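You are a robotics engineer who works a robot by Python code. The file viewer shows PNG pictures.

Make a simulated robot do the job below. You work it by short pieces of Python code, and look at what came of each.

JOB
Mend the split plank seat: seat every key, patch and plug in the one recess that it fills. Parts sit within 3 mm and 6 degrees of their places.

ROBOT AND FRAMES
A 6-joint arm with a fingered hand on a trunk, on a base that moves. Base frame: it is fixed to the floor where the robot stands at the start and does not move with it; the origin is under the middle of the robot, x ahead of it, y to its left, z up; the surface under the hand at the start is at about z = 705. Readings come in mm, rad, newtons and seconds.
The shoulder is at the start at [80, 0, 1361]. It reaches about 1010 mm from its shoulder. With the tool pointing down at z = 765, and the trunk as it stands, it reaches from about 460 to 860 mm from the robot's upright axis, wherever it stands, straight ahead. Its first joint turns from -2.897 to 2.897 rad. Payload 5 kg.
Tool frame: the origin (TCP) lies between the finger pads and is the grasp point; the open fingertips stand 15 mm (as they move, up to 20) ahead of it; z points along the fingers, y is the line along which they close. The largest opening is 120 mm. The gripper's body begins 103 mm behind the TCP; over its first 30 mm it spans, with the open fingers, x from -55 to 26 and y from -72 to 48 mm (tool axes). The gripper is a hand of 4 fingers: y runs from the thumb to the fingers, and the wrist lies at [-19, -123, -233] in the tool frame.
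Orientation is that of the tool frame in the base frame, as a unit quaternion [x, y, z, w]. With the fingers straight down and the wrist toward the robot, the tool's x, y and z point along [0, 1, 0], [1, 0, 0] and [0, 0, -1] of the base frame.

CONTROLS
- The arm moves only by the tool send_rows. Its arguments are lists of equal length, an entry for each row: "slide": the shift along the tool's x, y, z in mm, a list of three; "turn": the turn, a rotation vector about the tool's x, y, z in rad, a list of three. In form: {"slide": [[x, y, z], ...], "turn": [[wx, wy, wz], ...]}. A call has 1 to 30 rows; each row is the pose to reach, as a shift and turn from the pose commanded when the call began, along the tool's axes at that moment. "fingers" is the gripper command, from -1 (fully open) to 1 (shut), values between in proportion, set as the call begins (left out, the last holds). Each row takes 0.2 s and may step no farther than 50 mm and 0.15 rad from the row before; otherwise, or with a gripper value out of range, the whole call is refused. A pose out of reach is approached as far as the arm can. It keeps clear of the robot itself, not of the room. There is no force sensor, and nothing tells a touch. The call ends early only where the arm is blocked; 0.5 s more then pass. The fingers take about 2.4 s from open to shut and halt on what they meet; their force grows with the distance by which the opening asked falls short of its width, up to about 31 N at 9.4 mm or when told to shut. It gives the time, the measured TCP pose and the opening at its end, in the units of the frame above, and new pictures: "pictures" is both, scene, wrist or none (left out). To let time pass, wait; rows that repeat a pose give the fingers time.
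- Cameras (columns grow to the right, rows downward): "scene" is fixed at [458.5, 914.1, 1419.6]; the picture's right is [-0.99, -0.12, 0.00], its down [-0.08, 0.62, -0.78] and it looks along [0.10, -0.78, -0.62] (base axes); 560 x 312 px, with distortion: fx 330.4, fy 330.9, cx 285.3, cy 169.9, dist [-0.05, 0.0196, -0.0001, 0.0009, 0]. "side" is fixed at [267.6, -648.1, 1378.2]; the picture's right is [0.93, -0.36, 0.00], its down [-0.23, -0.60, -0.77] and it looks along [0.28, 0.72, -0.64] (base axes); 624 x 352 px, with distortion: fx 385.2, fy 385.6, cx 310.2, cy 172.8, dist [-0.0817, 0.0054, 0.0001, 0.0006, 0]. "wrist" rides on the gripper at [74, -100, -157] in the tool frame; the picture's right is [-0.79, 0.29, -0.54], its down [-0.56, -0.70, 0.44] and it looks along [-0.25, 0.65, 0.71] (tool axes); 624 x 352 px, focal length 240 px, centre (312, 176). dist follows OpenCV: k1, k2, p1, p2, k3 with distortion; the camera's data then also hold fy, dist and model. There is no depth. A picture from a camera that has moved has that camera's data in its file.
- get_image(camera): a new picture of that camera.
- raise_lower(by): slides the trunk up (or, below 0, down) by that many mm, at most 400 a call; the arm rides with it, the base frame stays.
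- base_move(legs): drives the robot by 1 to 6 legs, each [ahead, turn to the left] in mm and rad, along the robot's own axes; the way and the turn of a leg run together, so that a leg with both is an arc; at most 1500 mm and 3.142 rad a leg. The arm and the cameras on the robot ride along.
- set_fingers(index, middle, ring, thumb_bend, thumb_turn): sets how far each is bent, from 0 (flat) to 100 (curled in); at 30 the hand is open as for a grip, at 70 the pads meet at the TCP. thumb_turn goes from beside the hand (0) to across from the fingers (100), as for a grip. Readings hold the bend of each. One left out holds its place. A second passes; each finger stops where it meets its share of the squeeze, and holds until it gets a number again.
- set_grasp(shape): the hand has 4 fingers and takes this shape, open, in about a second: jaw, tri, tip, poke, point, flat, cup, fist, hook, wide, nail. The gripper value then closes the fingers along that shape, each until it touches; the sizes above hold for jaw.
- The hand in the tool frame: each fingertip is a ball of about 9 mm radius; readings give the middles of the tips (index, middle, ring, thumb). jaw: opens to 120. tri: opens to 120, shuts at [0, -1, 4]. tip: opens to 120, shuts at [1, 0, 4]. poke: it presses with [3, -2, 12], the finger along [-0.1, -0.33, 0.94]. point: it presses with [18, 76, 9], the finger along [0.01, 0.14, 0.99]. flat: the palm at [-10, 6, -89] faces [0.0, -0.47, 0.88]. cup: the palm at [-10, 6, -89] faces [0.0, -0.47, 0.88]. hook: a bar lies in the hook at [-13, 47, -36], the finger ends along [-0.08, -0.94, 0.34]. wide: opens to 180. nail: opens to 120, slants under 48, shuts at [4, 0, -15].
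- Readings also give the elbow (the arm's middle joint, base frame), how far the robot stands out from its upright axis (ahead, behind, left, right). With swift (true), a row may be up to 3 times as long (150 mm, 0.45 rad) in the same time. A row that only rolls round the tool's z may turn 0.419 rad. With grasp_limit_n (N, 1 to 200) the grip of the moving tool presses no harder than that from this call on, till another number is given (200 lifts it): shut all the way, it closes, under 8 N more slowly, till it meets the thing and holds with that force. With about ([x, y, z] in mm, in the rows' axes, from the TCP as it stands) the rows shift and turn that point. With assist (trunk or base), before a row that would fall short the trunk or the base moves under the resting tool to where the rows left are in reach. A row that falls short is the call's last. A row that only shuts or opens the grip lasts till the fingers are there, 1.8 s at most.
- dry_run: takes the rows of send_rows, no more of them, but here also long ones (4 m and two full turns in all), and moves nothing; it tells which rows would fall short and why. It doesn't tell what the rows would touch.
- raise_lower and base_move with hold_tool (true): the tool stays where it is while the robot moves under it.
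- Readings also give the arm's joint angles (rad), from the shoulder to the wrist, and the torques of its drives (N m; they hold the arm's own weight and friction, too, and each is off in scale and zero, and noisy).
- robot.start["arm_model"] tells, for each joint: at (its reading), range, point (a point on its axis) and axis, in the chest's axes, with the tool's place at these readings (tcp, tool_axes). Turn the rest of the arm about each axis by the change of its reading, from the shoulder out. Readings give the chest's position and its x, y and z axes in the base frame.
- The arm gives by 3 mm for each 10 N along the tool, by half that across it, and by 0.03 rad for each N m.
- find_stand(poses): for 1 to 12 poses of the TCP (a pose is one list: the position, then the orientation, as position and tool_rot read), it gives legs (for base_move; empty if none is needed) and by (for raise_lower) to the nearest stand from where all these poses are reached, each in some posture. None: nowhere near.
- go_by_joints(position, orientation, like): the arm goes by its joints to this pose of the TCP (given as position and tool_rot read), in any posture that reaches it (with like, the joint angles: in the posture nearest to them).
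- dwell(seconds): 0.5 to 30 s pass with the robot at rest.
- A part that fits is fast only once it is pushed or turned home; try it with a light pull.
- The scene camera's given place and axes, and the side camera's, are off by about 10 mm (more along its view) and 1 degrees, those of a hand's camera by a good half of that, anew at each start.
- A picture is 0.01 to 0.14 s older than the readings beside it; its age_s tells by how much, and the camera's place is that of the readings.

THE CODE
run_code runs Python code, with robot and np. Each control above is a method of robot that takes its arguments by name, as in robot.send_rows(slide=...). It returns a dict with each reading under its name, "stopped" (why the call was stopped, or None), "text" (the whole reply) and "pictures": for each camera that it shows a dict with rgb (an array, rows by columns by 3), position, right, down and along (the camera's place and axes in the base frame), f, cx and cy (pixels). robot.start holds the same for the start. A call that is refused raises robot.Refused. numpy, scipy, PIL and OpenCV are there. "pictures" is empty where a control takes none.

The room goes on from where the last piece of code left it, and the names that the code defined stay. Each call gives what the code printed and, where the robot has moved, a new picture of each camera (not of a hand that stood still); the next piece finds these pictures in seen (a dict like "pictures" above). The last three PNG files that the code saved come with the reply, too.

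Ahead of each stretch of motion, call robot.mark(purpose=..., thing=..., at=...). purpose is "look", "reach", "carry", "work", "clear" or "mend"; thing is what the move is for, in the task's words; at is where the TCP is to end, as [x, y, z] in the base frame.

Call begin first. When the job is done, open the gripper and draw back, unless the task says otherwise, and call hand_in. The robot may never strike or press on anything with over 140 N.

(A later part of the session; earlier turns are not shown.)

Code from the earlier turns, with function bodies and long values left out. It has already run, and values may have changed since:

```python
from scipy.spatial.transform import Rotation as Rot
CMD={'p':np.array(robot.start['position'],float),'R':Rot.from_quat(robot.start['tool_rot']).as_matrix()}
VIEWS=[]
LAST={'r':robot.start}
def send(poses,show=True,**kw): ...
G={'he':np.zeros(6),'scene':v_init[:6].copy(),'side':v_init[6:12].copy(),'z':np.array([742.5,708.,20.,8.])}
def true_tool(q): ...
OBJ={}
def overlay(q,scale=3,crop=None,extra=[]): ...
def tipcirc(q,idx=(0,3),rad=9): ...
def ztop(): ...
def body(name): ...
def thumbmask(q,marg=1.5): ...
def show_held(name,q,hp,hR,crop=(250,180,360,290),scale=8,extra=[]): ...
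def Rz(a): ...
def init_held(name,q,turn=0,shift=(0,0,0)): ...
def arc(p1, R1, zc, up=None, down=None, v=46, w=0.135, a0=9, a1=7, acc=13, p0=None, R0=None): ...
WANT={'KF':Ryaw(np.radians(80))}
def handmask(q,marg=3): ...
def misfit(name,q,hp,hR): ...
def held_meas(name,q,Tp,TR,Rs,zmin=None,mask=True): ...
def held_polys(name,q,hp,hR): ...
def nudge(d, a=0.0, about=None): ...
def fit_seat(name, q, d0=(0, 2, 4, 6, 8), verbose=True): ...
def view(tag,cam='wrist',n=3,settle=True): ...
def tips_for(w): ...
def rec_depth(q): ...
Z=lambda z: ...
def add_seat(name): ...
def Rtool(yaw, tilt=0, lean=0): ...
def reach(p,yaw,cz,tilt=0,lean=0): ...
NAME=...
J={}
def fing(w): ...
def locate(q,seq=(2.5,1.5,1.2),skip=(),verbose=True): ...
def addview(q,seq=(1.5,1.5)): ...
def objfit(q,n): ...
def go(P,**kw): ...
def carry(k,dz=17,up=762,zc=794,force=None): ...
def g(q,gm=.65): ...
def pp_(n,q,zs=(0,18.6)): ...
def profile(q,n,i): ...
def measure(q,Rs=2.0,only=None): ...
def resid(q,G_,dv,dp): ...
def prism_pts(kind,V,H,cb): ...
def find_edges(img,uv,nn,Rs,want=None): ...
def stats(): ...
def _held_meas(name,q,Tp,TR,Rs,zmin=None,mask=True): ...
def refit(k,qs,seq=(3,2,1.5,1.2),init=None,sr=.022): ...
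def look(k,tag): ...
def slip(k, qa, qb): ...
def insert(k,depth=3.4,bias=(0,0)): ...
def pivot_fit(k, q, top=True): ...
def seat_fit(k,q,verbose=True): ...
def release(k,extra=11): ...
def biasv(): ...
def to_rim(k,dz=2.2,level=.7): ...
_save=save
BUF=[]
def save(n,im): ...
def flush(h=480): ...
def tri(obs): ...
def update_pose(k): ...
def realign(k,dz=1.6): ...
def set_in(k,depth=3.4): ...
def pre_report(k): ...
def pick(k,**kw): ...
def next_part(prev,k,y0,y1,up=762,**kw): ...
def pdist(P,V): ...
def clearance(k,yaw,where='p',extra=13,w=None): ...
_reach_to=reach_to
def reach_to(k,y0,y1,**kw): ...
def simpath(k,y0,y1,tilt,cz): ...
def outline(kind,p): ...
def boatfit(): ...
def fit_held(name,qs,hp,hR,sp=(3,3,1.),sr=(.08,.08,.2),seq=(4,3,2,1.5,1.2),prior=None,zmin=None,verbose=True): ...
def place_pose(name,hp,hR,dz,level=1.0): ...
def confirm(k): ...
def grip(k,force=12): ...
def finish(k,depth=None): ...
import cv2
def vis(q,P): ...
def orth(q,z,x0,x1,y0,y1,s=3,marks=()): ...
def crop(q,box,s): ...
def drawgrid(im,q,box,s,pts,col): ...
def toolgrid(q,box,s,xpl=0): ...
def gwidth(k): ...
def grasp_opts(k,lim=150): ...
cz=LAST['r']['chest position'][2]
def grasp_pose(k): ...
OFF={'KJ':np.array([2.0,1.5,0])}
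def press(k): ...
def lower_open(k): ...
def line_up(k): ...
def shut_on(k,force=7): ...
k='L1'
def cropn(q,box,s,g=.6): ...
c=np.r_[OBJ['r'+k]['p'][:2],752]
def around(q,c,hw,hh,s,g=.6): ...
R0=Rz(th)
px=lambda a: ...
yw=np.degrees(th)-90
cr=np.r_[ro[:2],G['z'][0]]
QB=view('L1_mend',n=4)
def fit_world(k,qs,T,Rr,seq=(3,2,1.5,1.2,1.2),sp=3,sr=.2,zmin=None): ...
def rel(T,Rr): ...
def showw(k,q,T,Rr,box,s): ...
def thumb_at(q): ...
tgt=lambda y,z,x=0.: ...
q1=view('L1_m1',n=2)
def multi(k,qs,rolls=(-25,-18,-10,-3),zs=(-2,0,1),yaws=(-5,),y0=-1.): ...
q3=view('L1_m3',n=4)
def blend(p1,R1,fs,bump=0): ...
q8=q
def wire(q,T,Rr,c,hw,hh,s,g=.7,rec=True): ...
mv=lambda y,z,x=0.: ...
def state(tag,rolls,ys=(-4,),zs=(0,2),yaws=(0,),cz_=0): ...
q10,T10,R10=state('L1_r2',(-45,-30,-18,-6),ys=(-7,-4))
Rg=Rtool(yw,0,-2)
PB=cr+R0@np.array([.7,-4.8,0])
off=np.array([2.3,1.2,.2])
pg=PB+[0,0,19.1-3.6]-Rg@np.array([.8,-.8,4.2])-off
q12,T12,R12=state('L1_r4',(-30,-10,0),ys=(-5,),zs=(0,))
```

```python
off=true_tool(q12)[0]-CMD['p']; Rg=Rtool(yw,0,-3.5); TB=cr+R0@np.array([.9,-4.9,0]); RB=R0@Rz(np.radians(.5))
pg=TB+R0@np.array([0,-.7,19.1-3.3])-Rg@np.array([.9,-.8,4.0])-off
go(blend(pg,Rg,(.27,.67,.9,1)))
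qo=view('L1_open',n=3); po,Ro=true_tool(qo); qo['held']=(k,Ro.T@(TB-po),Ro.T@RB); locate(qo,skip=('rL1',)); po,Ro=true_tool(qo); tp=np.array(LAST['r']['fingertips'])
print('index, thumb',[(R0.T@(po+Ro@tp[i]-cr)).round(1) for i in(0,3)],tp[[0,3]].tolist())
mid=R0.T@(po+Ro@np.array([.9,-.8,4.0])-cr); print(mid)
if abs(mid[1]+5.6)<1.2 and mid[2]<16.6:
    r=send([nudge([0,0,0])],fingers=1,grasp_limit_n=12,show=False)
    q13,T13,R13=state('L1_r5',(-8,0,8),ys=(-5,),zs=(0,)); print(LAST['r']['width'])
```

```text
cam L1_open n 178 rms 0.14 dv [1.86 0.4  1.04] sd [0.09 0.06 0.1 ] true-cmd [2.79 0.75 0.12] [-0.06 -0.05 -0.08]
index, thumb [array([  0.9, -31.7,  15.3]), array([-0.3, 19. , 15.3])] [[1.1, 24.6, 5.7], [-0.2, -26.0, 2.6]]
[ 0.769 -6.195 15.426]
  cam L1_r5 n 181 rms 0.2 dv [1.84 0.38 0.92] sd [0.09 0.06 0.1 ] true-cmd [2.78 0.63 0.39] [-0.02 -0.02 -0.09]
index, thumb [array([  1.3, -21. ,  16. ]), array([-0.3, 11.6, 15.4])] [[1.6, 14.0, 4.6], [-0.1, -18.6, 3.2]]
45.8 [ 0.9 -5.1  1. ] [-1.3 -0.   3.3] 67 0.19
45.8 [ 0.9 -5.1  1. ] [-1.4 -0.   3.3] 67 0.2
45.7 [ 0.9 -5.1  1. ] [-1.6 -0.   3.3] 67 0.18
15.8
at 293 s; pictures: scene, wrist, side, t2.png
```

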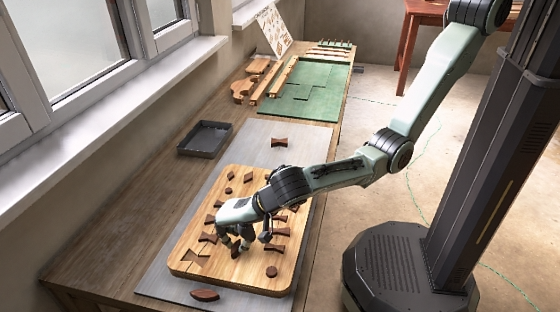

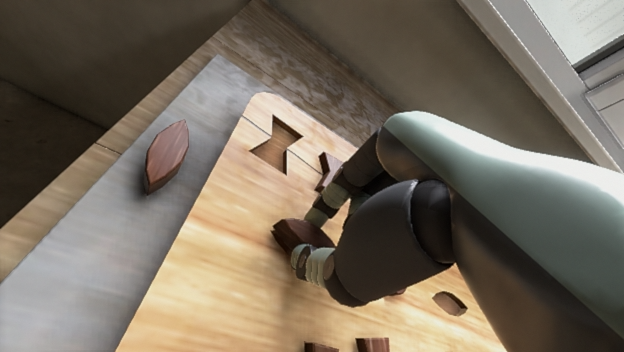

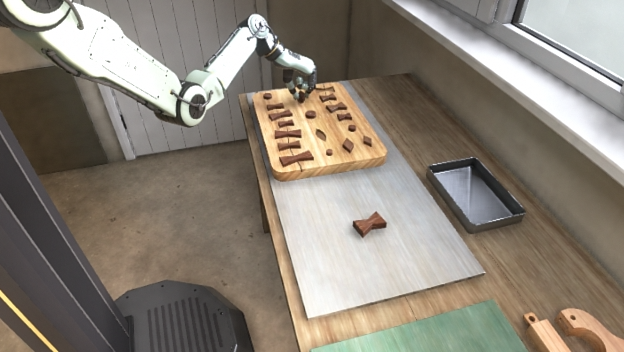

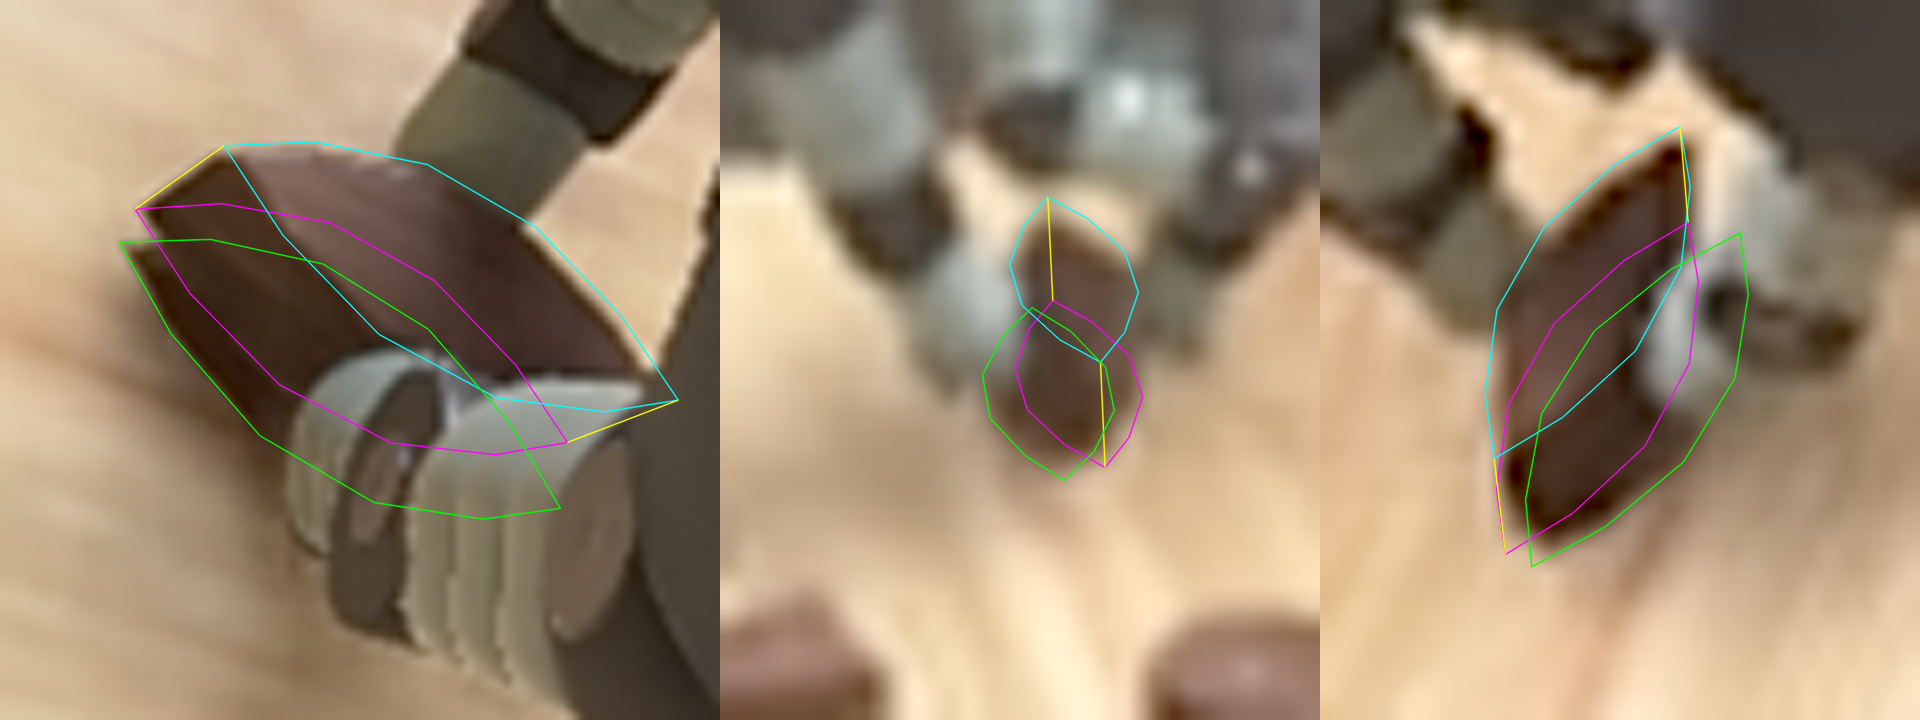

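```python
p13,Rt13=true_tool(q13); j=J[k]; j.update(tilt=0,lean=-3.5); WANT[k]=Rtool(yw,0,-3.5)
z0,Rh=Rt13.T@(cr+R0@[.6,-5.6,0.1]-p13),Rt13.T@R0@Rz(np.radians(3)); q13['toponly']=False
hp,hR=fit_held(k,[q13],z0,Rh,sp=(2,2,.1),sr=(.015,.015,.1),seq=(2,1.5,1.2)); print(rel(p13+Rt13@hp,Rt13@hR))
j.update(hp=hp,hR=hR,hz=hp.copy(),Rpri=hR)
pp,Rp=place_pose(k,hp,hR,12,level=.6); off=p13-CMD['p']; pp=pp-off; Rp=Rp@Rt13.T@CMD['R']
robot.mark(purpose='mend',thing=NAME[k]+': set it in anew',at=(pp-[0,0,15]).tolist())
p0,Rc=CMD['p'].copy(),CMD['R'].copy(); rv=Rot.from_matrix(Rc.T@Rp).as_rotvec()
go([(np.r_[(p0+(pp-p0)*a)[:2],p0[2]+(pp-p0)[2]*b],Rc@Rot.from_rotvec(rv*a).as_matrix()) for a,b in((0,.25),(.3,.7),(.8,1),(1,1))])
q=view(k+'_hover',n=5); q['held']=(k,j['hp'],j['hR']); locate(q); j['hp'],j['hR']=refit(k,[q]); q['held']=(k,j['hp'],j['hR']); j['hover']=j['last']=q
misfit(k,q,j['hp'],j['hR']); print(LAST['r']['width'],objfit(q,'r'+k))
p,R=true_tool(q); Th,Rh=p+R@j['hp'],R@j['hR']; print(rel(Th,Rh))
qd=view('L1_h3',cam='side',n=8); qs=view('L1_h3',cam='scene',n=8); c2=c+[0,0,8]
_save('t2.png',np.hstack([show_held(k,q,j['hp'],j['hR'],(255,190,345,280),8)[:,:720],wire(qd,Th,Rh,c2,15,18,20),wire(qs,Th,Rh,c2,15,18,20)]))
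```

```text
held [ 1.   -2.46 19.52] tilt/turn [-0.  -0.5 -3.8] n 67 rms 0.23
(array([ 0.8, -5.5,  0.1]), array([-0.5,  0. ,  3.7]))
  cam L1_hover n 235 rms 0.23 dv [ 1.09 -0.77 -0.02] sd [0.08 0.07 0.08] true-cmd [2.9  0.78 0.86] [ 0.05  0.   -0.11]
held [ 0.76 -2.37 19.51] tilt/turn [ 0.4 -1.1 -2.8] n 69 rms 0.17
part - recess [ 0.12 -0.08 12.49] turn deg -1.0 lean deg (x,y) [-0.6  0.6]
15.7 (4, 0.18752984702107364)
(array([-0.1, -0.1, 12.5]), array([-0.8,  0.4, -1. ]))
at 294 s; pictures: scene, wrist, side, t2.png
```

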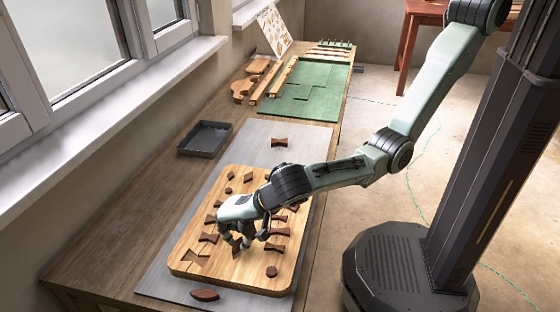

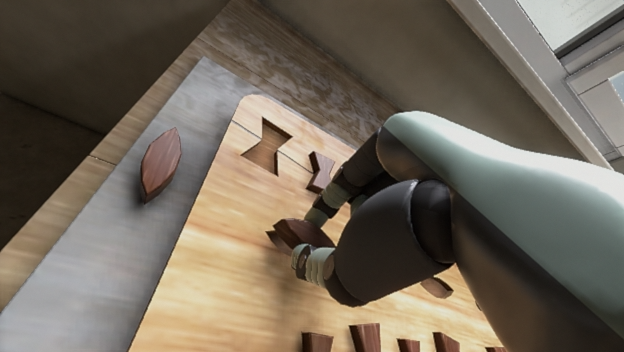

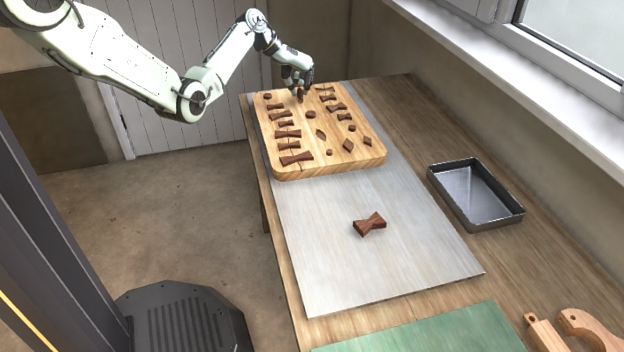

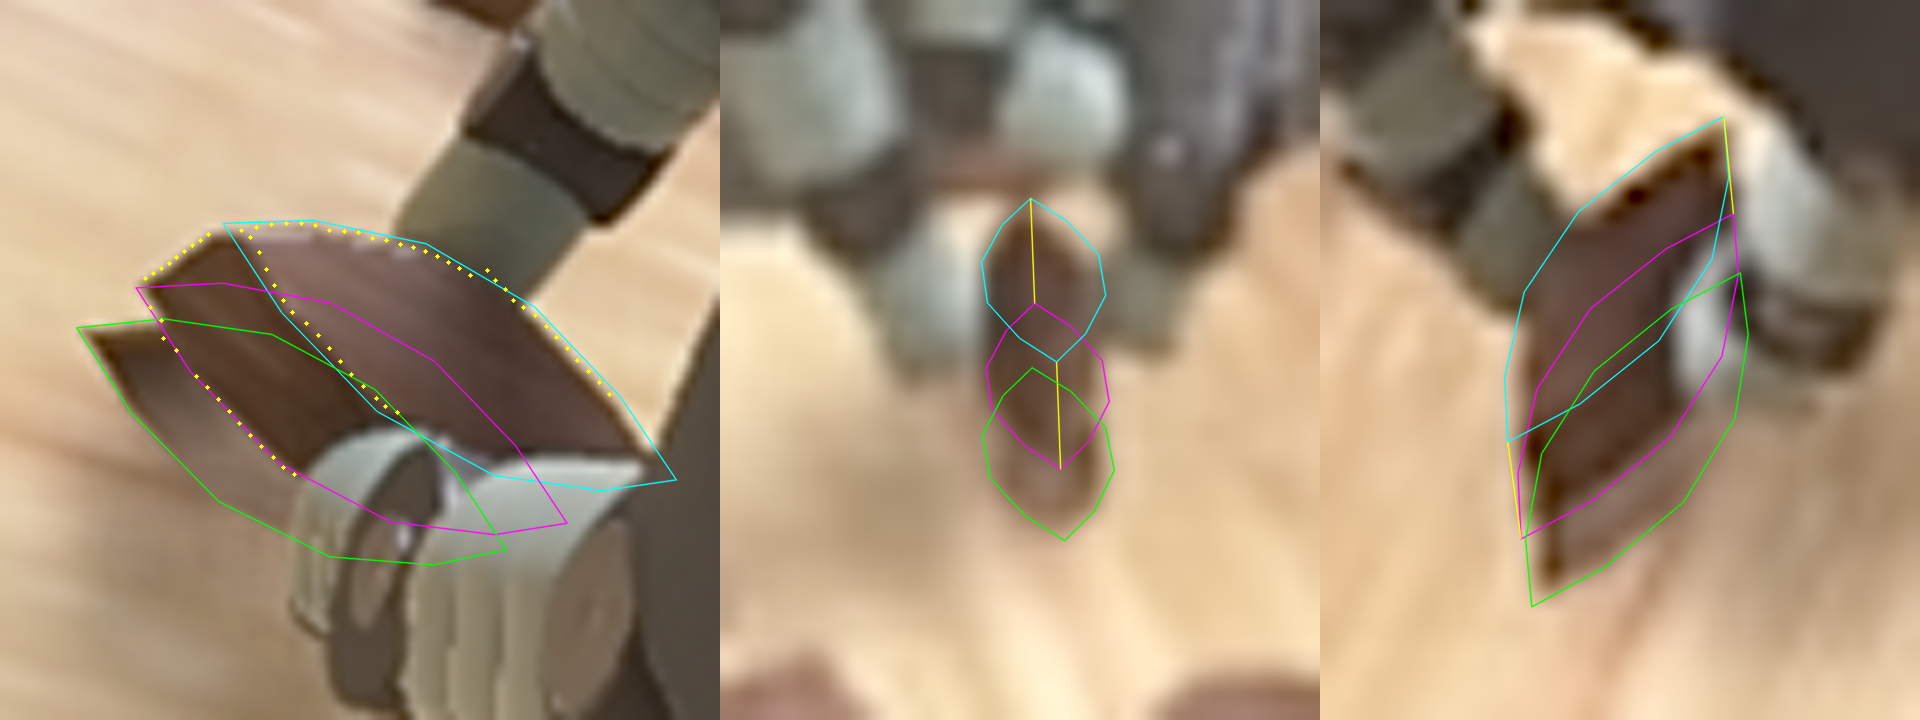

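```python
BUF.clear()
d,a=to_rim(k,dz=1.8); print(slip(k,j['hover'],j['last']))
q=j['last']; p,R=true_tool(q); Th,Rh=p+R@j['hp'],R@j['hR']; print(rel(Th,Rh), R0.T@biasv())
qd=view('L1_h3',cam='side',n=8); qs=view('L1_h3',cam='scene',n=8); BUF.clear()
_save('t2.png',np.hstack([show_held(k,q,j['hp'],j['hR'],(255,190,345,280),8)[:,:720],wire(qd,Th,Rh,c2,15,18,20),wire(qs,Th,Rh,c2,15,18,20)]))
```

```text
cam L1_rim n 221 rms 0.18 dv [1.53 0.22 0.52] sd [0.09 0.06 0.08] true-cmd [2.47 1.08 0.09] [ 0.05 -0.2  -0.23]
part - recess [-0.21 -0.06  1.03] turn deg -0.13 lean deg (x,y) [-0.5  0.2]
  slip px [-0.03, -0.0, 0.01] torque 26.67 9.87
[-0.03, -0.0, 0.01]
(array([-0.1,  0.2,  1. ]), array([-0.5,  0.1, -0.1])) [-0.312 -0.235  0.   ]
at 295 s; pictures: scene, wrist, side, t2.png
```

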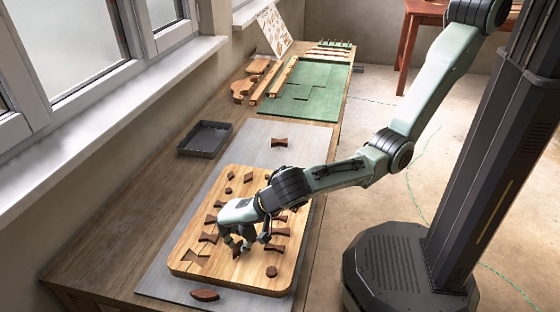

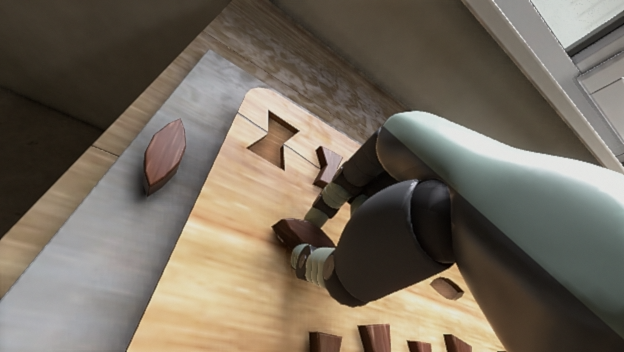

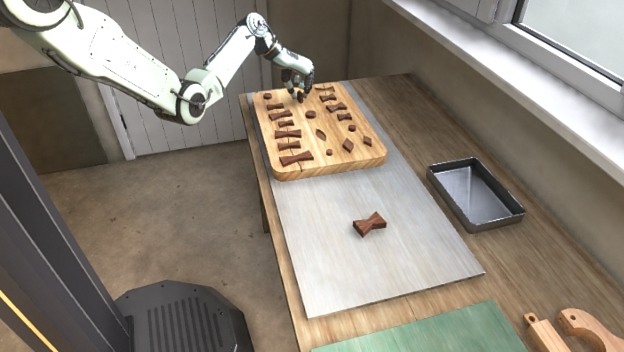

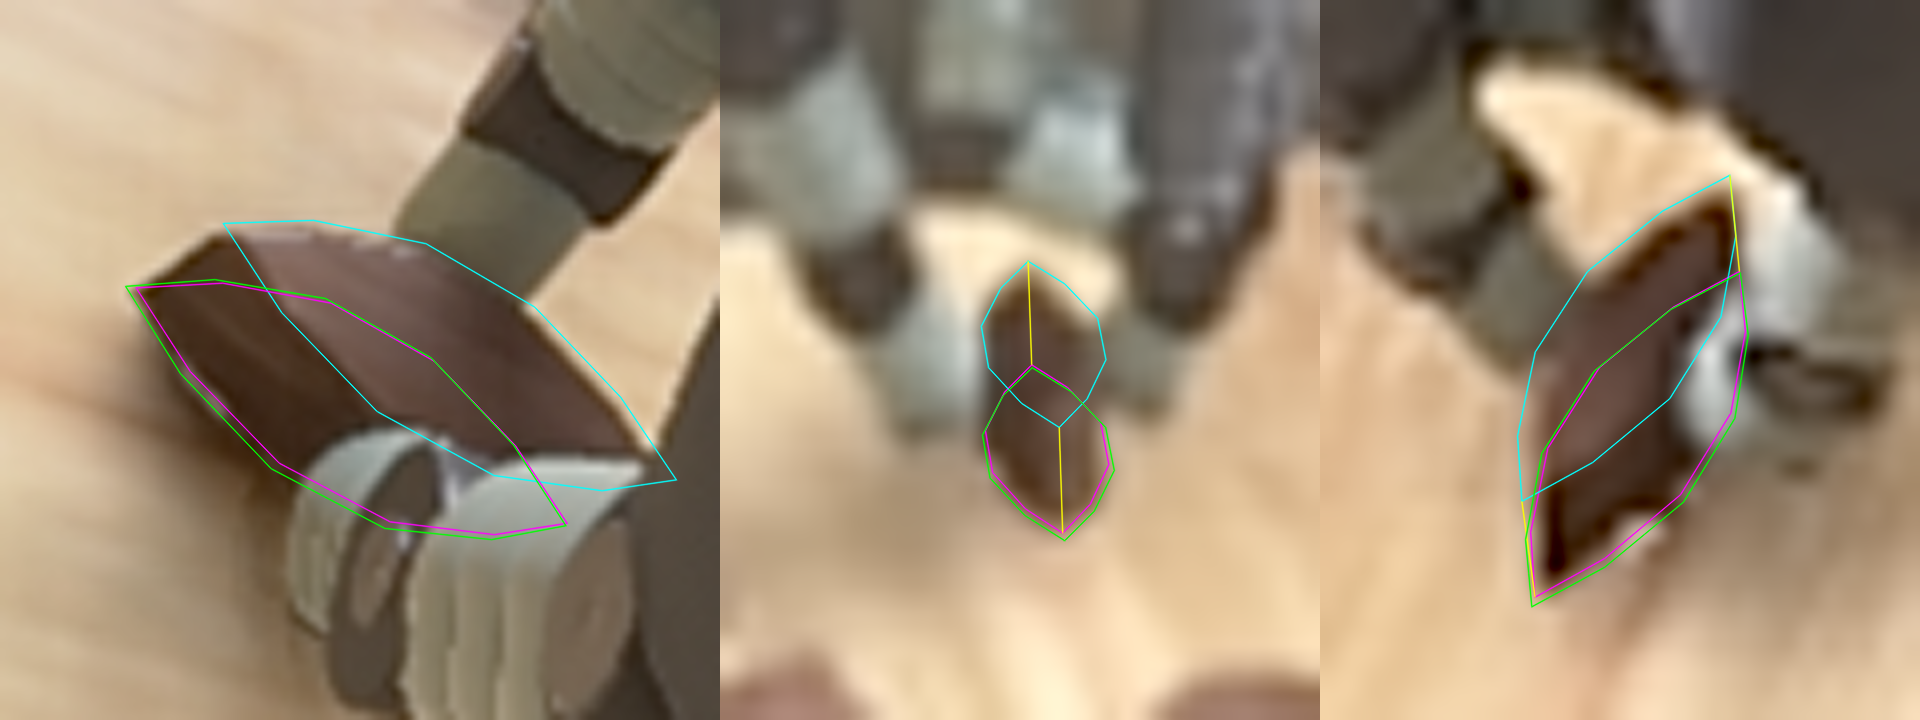

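```python
d,a=insert(k,2.8,(biasv()[:2]+d[:2])/2); s_=slip(k,j['hover'],j['last']); BUF.clear()
q=j['last']; p,R=true_tool(q); Th,Rh=p+R@j['hp'],R@j['hR']; print(rel(Th,Rh),s_,LAST['r']['width'],LAST['r']['fingertips'])
qd=view('L1_h3',cam='side',n=8); qs=view('L1_h3',cam='scene',n=8)
_save('t2.png',np.hstack([show_held(k,q,j['hp'],j['hR'],(255,190,345,280),8)[:,:720],wire(qd,Th,Rh,c2,15,18,20),wire(qs,Th,Rh,c2,15,18,20)]))
```

```text
part - recess [-0.21 -0.06  1.03] turn deg -0.13 lean deg (x,y) [-0.5  0.2]
  cam L1_in n 214 rms 0.2 dv [ 0.48 -0.44  0.39] sd [0.09 0.06 0.08] true-cmd [2.78 1.14 0.9 ] [ 0.11 -0.24 -0.34]
part - recess [ 0.3  -0.13 -1.99] turn deg -0.11 lean deg (x,y) [-0.5  0.1]
  slip px [0.42, 0.26, 0.18] torque 25.36 8.71
(array([-0.1, -0.3, -2. ]), array([-0.5,  0. , -0.1])) [0.42, 0.26, 0.18] 15.7 [[1.6, 14.0, 4.6], [-10.4, -2.9, -69.5], [-32.6, -5.6, -76.8], [-0.1, -18.6, 3.2]]
at 296 s; pictures: scene, wrist, side, t2.png
```

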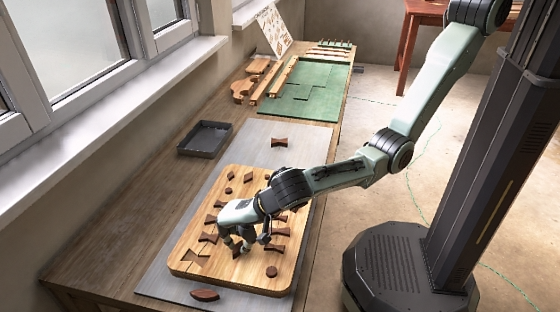

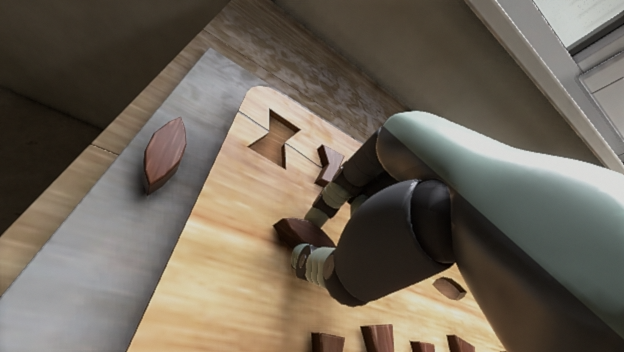

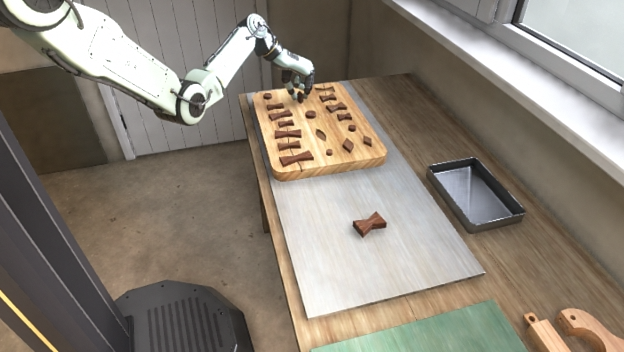

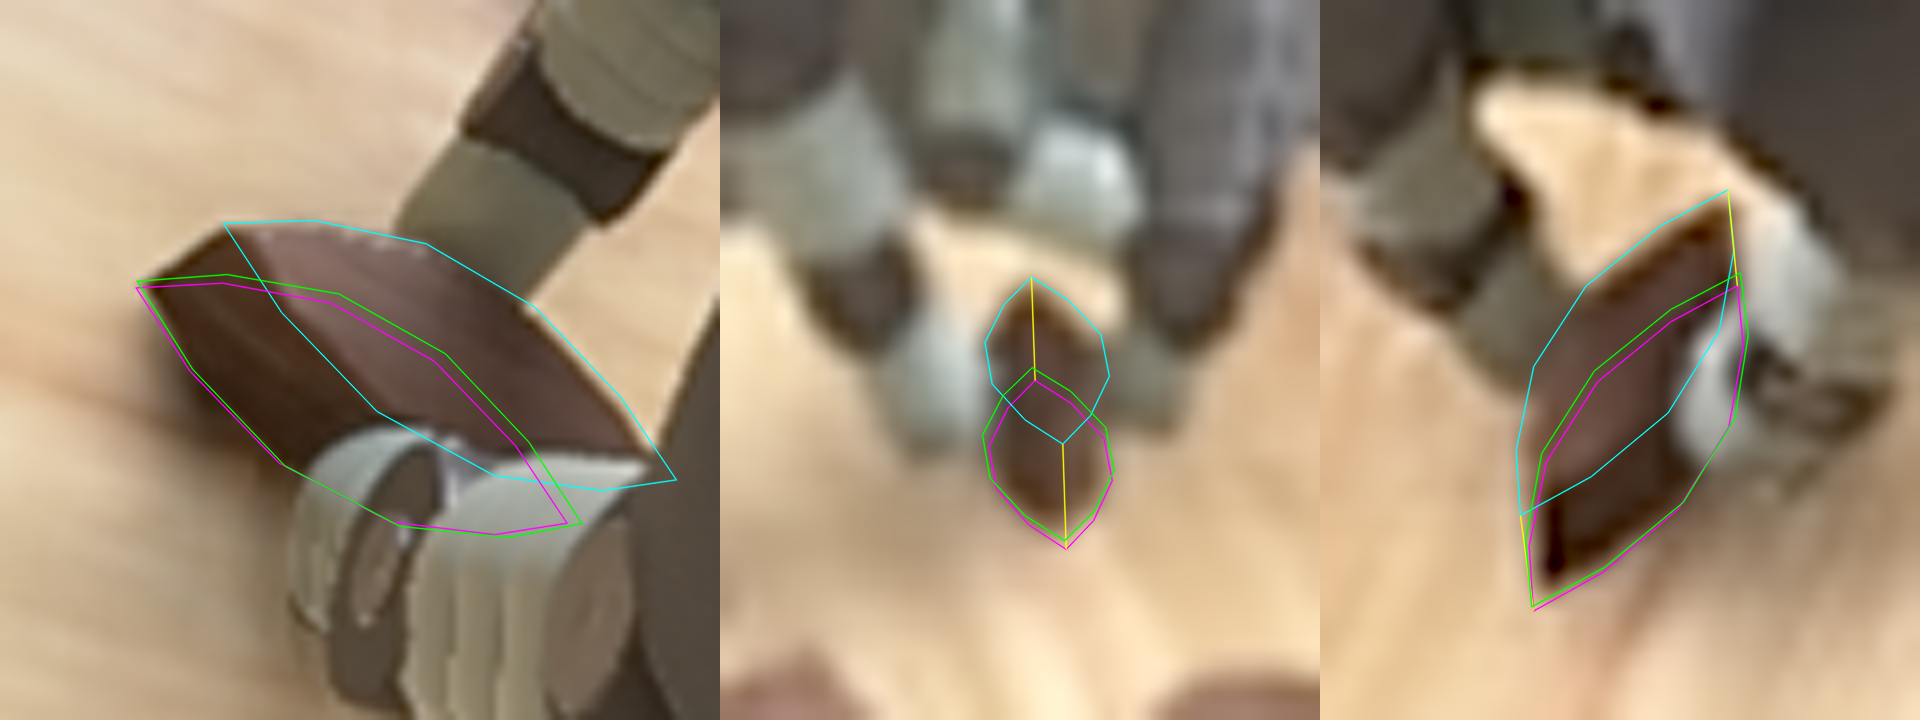

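```python
qin=j['last']
go([nudge([0,0,-1.6])]); d,a=look(k,'in2'); print(slip(k,qin,j['last']),LAST['r']['fingertips'])
q=j['last']; p,R=true_tool(q); Th,Rh=p+R@j['hp'],R@j['hR']; print(rel(Th,Rh))
box=(255,200,345,270); qr=[v for v in VIEWS if v['tag']=='L1_rim' and v['cam']=='wrist'][-1]
def dif(a,b):
    A=cropn(a,box,7).astype(float); B=cropn(b,box,7).astype(float); return np.clip(128+3*(B*A.mean()/B.mean()-A),0,255)
_save('t2.png',np.vstack([np.hstack([cropn(v,box,7) for v in(qr,qin,q)]),np.hstack([dif(j['hover'],qr),dif(qr,qin),dif(qin,q)])]))
```

```text
cam L1_in2 n 221 rms 0.19 dv [1.91 1.11 1.38] sd [0.09 0.06 0.08] true-cmd [2.33 0.81 1.94] [ 0.17 -0.26 -0.35]
part - recess [-0.15 -0.45 -2.55] turn deg -0.12 lean deg (x,y) [-0.5  0.1]
  slip px [0.59, 0.5, 0.42] torque 24.08 7.57
[0.17, 0.24, 0.24] [[1.6, 14.0, 4.6], [-10.4, -2.9, -69.5], [-32.6, -5.6, -76.8], [-0.1, -18.6, 3.2]]
(array([-0.5,  0. , -2.5]), array([-0.6, -0. , -0.1]))
at 296 s; pictures: scene, wrist, side, t2.png
```

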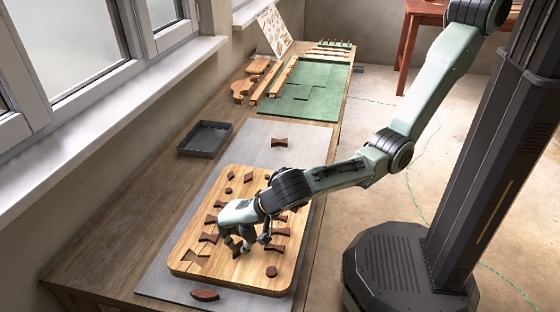

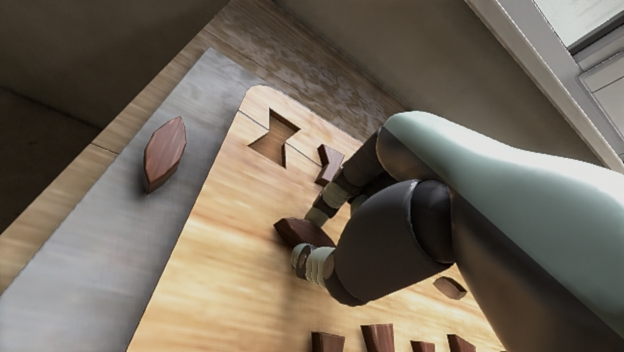

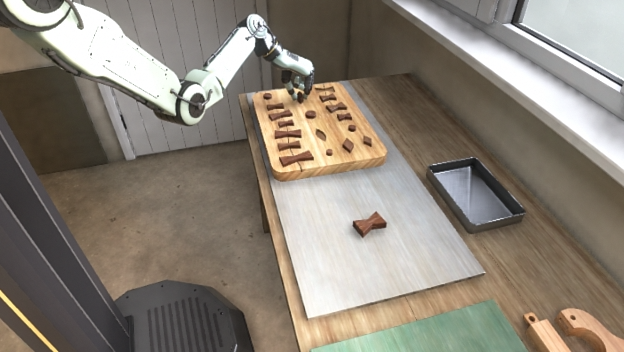

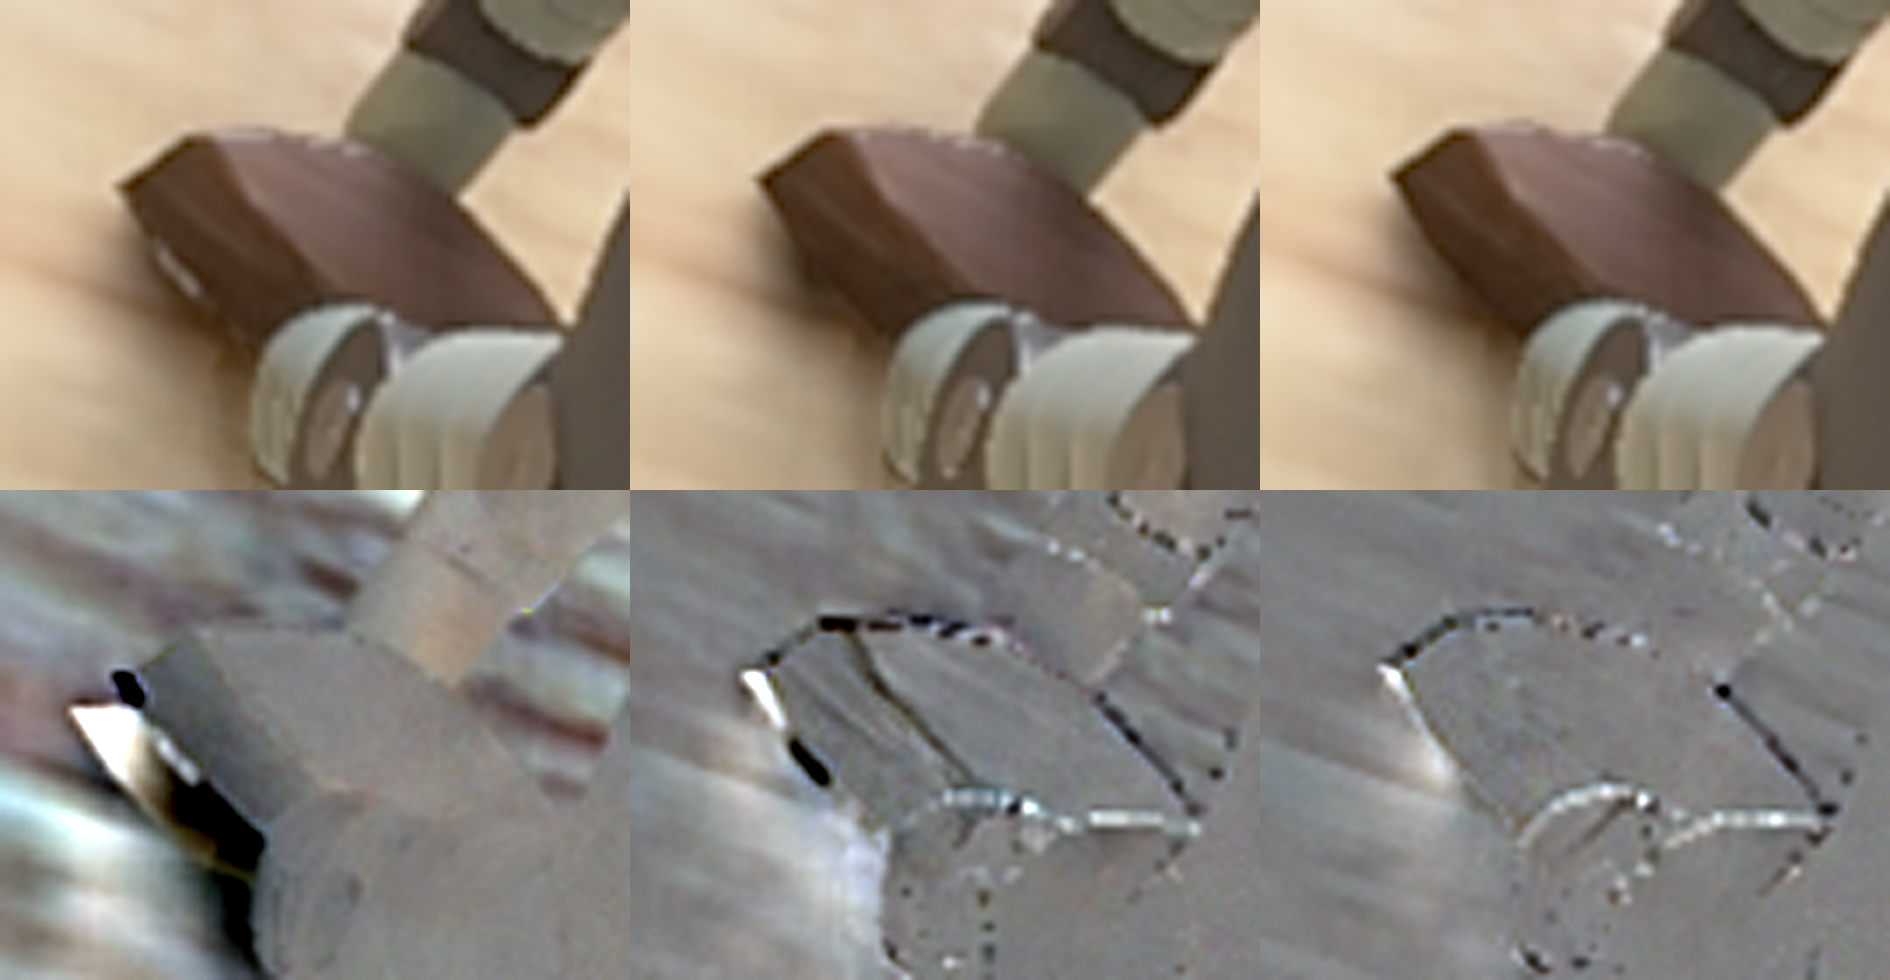

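```python
print('standing vs hover',slip(k,q13,j['hover']))
ok=release(k,extra=5.5); print(LAST['r']['width'],LAST['r']['fingertips']); q=j['last']; h_,R_=j['rel']; p,R=true_tool(q); Th,Rh=p+R@h_,R@R_; print(rel(Th,Rh)); BUF.clear()
qd=view('L1_h3',cam='side',n=8); qs=view('L1_h3',cam='scene',n=8)
_save('t2.png',np.hstack([show_held(k,q,h_,R_,(255,190,345,280),8)[:,:720],wire(qd,Th,Rh,c2,15,18,20),wire(qs,Th,Rh,c2,15,18,20)]))
```

```text
standing vs hover [0.07, -0.05, 0.17]
  cam L1_rel n 219 rms 0.21 dv [1.88 1.11 1.38] sd [0.09 0.06 0.08] true-cmd [2.15 0.98 1.87] [ 0.19 -0.2  -0.33]
part - recess [-0.1  -0.09 -7.76] turn deg 0.65 lean deg (x,y) [-1.2 -0.7]
  score 0.59 at depth 8.0 SEATED
26.1 [[1.0, 19.3, 4.4], [-10.4, -2.9, -69.5], [-32.6, -5.6, -76.8], [-0.1, -22.3, 3.1]]
(array([-0.1,  0.1, -7.8]), array([   1. ,    1. , -179.4]))
at 298 s; pictures: scene, wrist, side, t2.png
```

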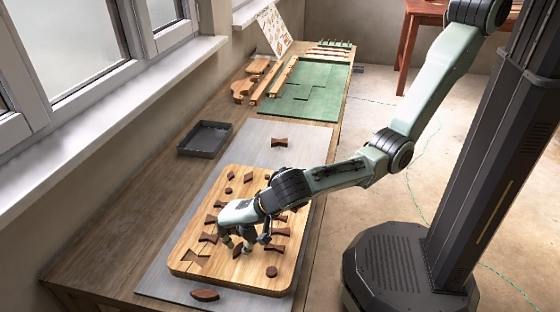

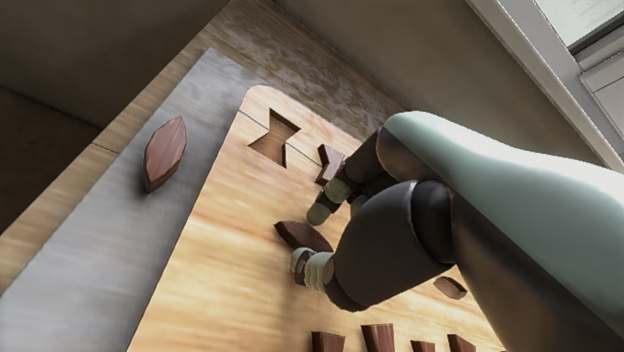

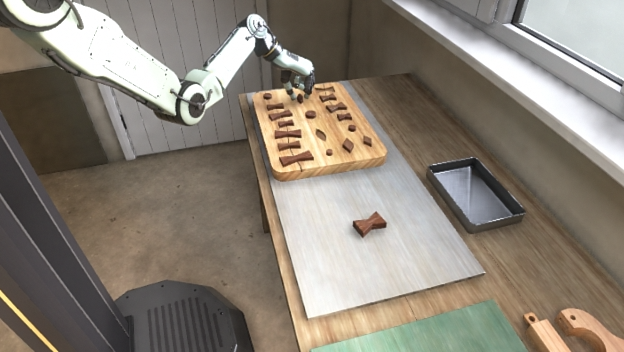

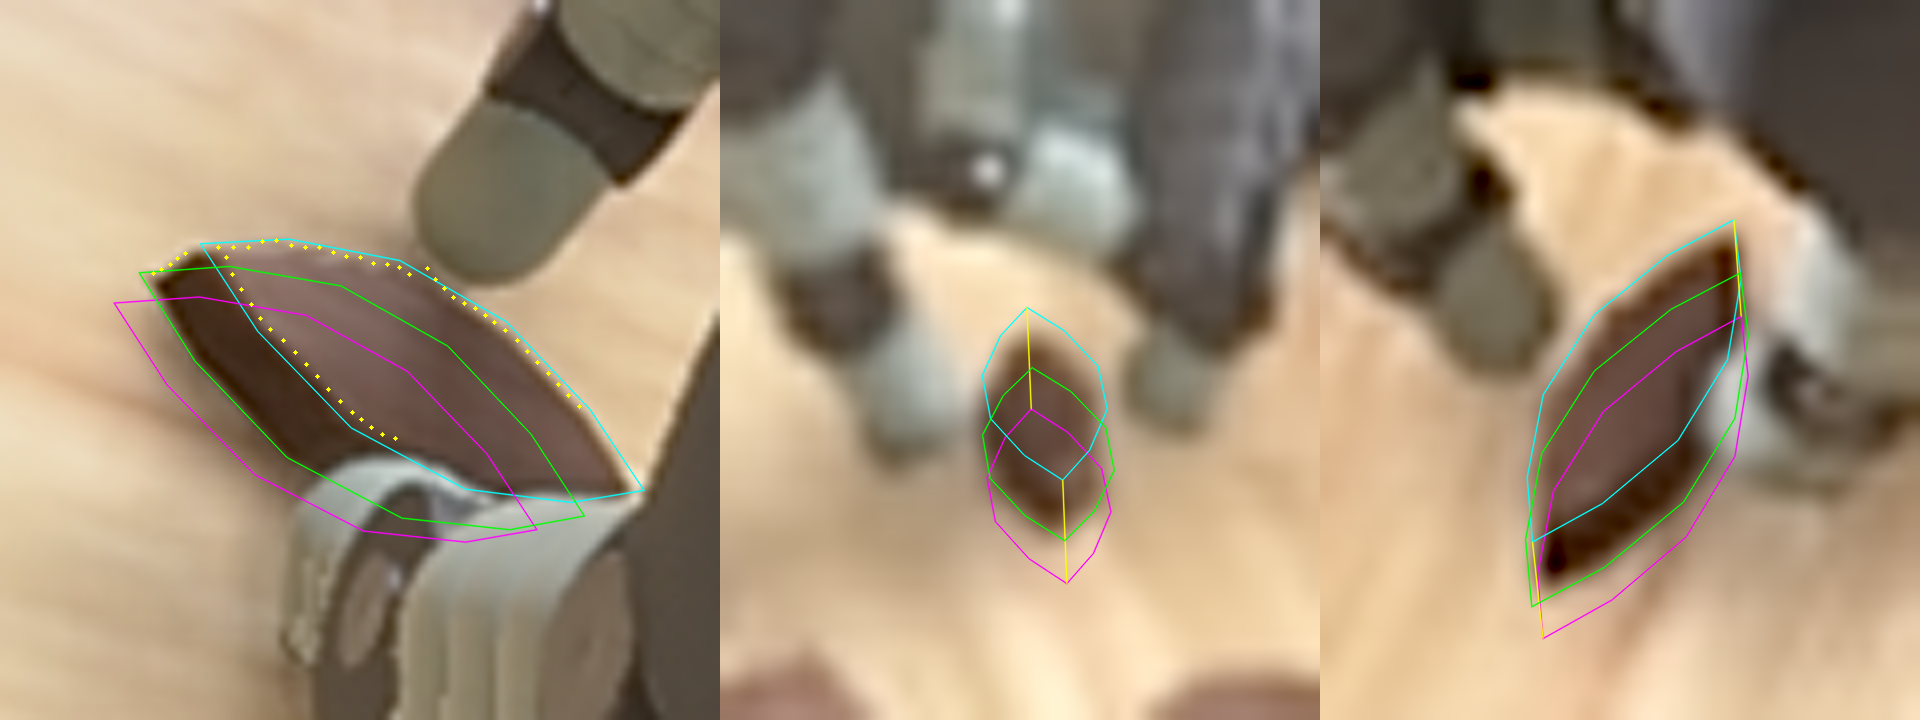

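```python
o=OBJ['pL2']['p']; vs=[QB,q1,q3,q8,q10,q12]
T,Rr,n,e=fit_world('L2',vs,np.r_[o[:2],G['z'][1]],Rz(o[2]),seq=(2.5,1.5,1.2),sp=2,sr=.05); print(o.round(2),T.round(2),np.degrees(Rot.from_matrix(Rr).as_euler('xyz')).round(1),n,round(e,2),G['z'])
mk=[(outline('lens',o),(0,255,255))]
ims=[orth(v,747.8,610,750,450,580,3,mk) for v in (QB,q10)]+[orth(v,ztop(),610,750,450,580,3,mk) for v in (QB,q10)]
_save('t2.png',np.hstack(ims))
sv=OBJ['pL2']['p'].copy(); OBJ['pL2']['p'][1]+=9
print(grasp_opts('L2'))
for czz in (cz,cz-40,cz-80):
    print(czz,[(t,simpath('L2',91.3,-.5,t,czz)) for t in(14,18,20,22,24,26,28)])
OBJ['pL2']['p'][:]=sv
print(clearance('L2',-.5,'r',extra=11))
```

```text
[681.87 526.    -3.12  71.97  24.32   0.  ] [681.48 526.07 716.98] [  -0.2   -0.4 -178.9] 857 0.19 [748.018 716.687  19.133   8.159   0.089   0.402]
[(np.float64(-88.95305105309214), np.float64(-0.44553722097263915)), (np.float64(91.04694894690786), np.float64(-0.44553722097263915))]
1261.7 [(14, (-1, 0)), (18, (np.float64(0.07), 17)), (20, (np.float64(0.22), 17)), (22, (np.float64(0.3), 17)), (24, (np.float64(0.37), 17)), (26, (-1, 0)), (28, (-1, 0))]
1221.7 [(14, (np.float64(0.19), 17)), (18, (np.float64(0.32), 17)), (20, (np.float64(0.32), 17)), (22, (np.float64(0.32), 17)), (24, (np.float64(0.31), 17)), (26, (np.float64(0.31), 17)), (28, (np.float64(0.31), 17))]
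1181.7 [(14, (np.float64(0.24), 17)), (18, (np.float64(0.23), 17)), (20, (np.float64(0.23), 17)), (22, (np.float64(0.23), 17)), (24, (np.float64(0.23), 17)), (26, (np.float64(0.23), 17)), (28, (np.float64(0.23), 17))]
[(np.float64(45.8), 'sC2'), (np.float64(17.1), 'sKE')]
at 298 s; pictures: t2.png
```

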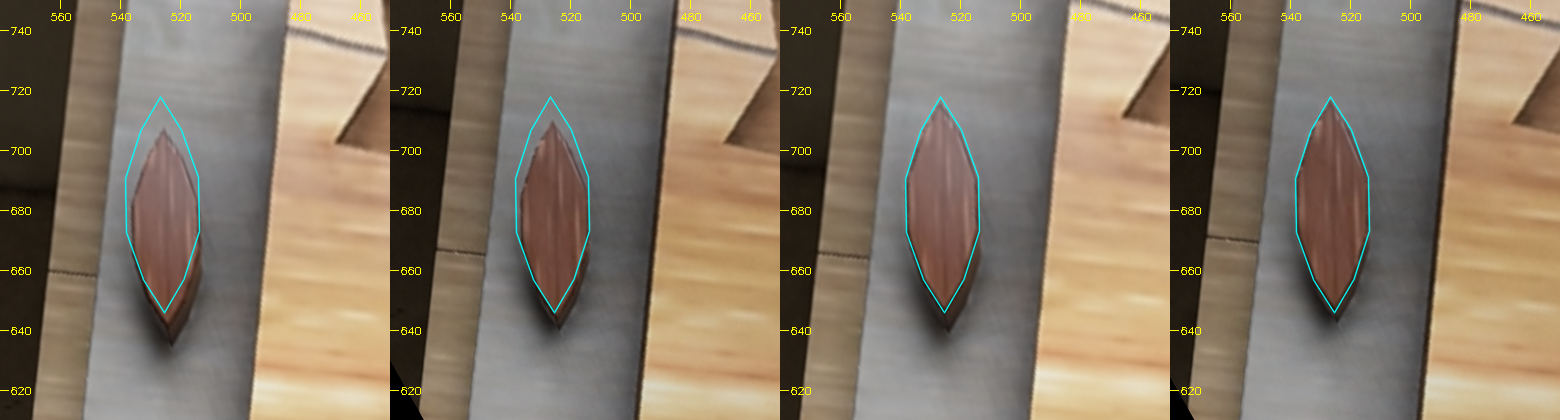

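```python
k='L1'; j=J[k]; R=CMD['R']; p,_=true_tool(j['last']); off=(p-CMD['p'])*[1,1,0]; top=G['z'][0]-G['z'][3]+G['z'][2]
xy=OBJ['r'+k]['p'][:2]-(R@np.array([1,-3.,4.3]))[:2]-off[:2]; Z=lambda z:(np.r_[xy,top+z],R)
robot.mark(purpose='work',thing=NAME[k]+': press it home',at=[*xy,top+13])
go([(np.r_[CMD['p'][:2],top+12],R),(np.r_[CMD['p'][:2],top+20],R)])
go([Z(z) for z in(22,21.5,18,14,10.5)],fingers=1,grasp_limit_n=12); r=LAST['r']
print('  pressed at',round(r['position'][2]-top,1),'over its top, gave',round(r['position'][2]-CMD['p'][2],1),r['stopped'],r['width']); add_seat(k)
OFF['L2']=np.array([0,6.5,0.]); BUF.clear()
q=_reach_to('L2',91,0,tilt=20,lean=-2,extra=8,deep=3.0,above=29)
print(LAST['r']['width'],LAST['r']['fingertips'],LAST['r']['stopped'],J['L2']['ok'])
flush(600)
```

```text
pressed at 14.1 over its top, gave 3.6 None 0.0
  cam L2_pre n 34 rms 0.09 dv [-0.51  1.01  0.32] sd [0.1  0.12 0.16] true-cmd [1.26 1.13 0.85] [-0.07 -0.15 -0.03]
  part edges 33 1.29
32.4 [[-0.8, 25.3, 4.5], [-11.3, -4.2, -56.1], [-32.5, -8.5, -65.1], [0.0, -27.0, 3.5]] None False
at 304 s; pictures: scene, wrist, side, s.png
```

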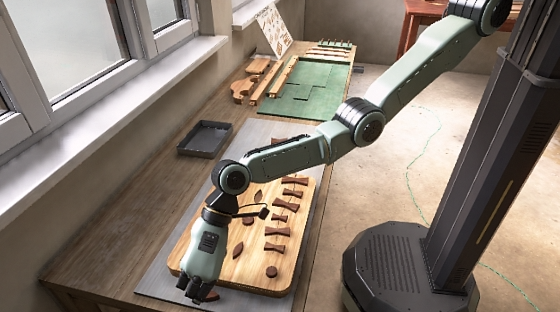

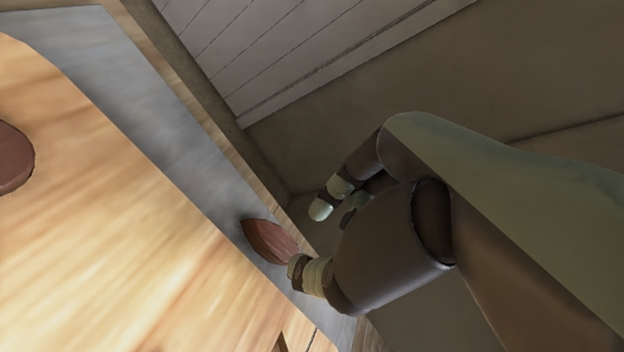

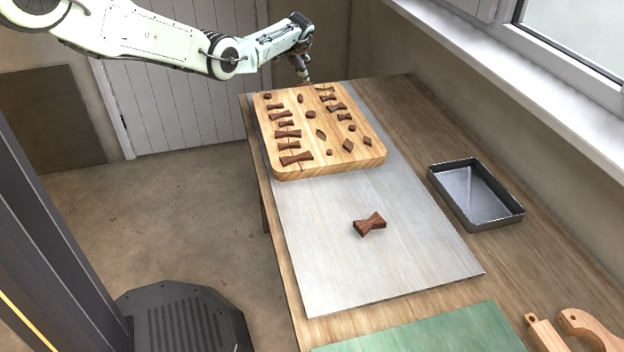

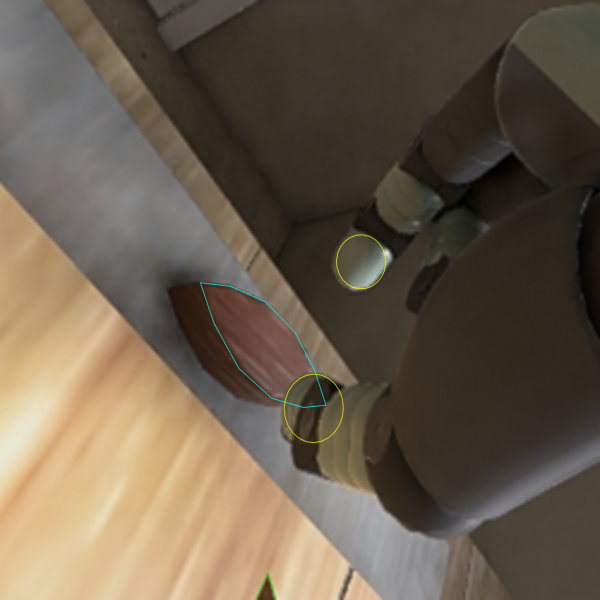

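```python
k='L2'; j=J[k]; o=OBJ['pL2']; o['p'][:2]=[681.55,526.07]; q=j['pre']
locate(q,seq=(3,2,1.5,1.2)); print(objfit(q,'pL2'))
p,R=true_tool(q); tp=np.array(LAST['r']['fingertips']); print('tips',(p+tp[[0,3]]@R.T).round(1),'part top',ztop())
im=overlay(q,3,(0,100,420,352),tipcirc(q)); im=np.clip(im,0,255).astype(np.uint8).copy(); print(im.shape)
a=orth(q,748.0,610,750,450,580,3,[(np.array([[740,484.6],[620,497.0]]),(255,0,0)),(outline('lens',o['p']),(0,255,255))]); b=orth(QB,748.0,610,750,450,580,3,[(np.array([[740,484.6],[620,497.0]]),(255,0,0))])
_save('t2.png',np.hstack([cv2.resize(im,(700,420),interpolation=cv2.INTER_AREA),a,b]))
```

```text
  cam L2_pre n 67 rms 0.38 dv [-0.53  0.86  0.61] sd [0.09 0.11 0.14] true-cmd [1.38 1.   0.58] [-0.25 -0.15 -0.08]
(34, 0.5447808055787332)
tips [[684.3 558.8 763.6]
 [684.7 506.5 762.7]] part top 735.8201463540302
(756, 1260, 3)
at 304 s; pictures: t2.png
```

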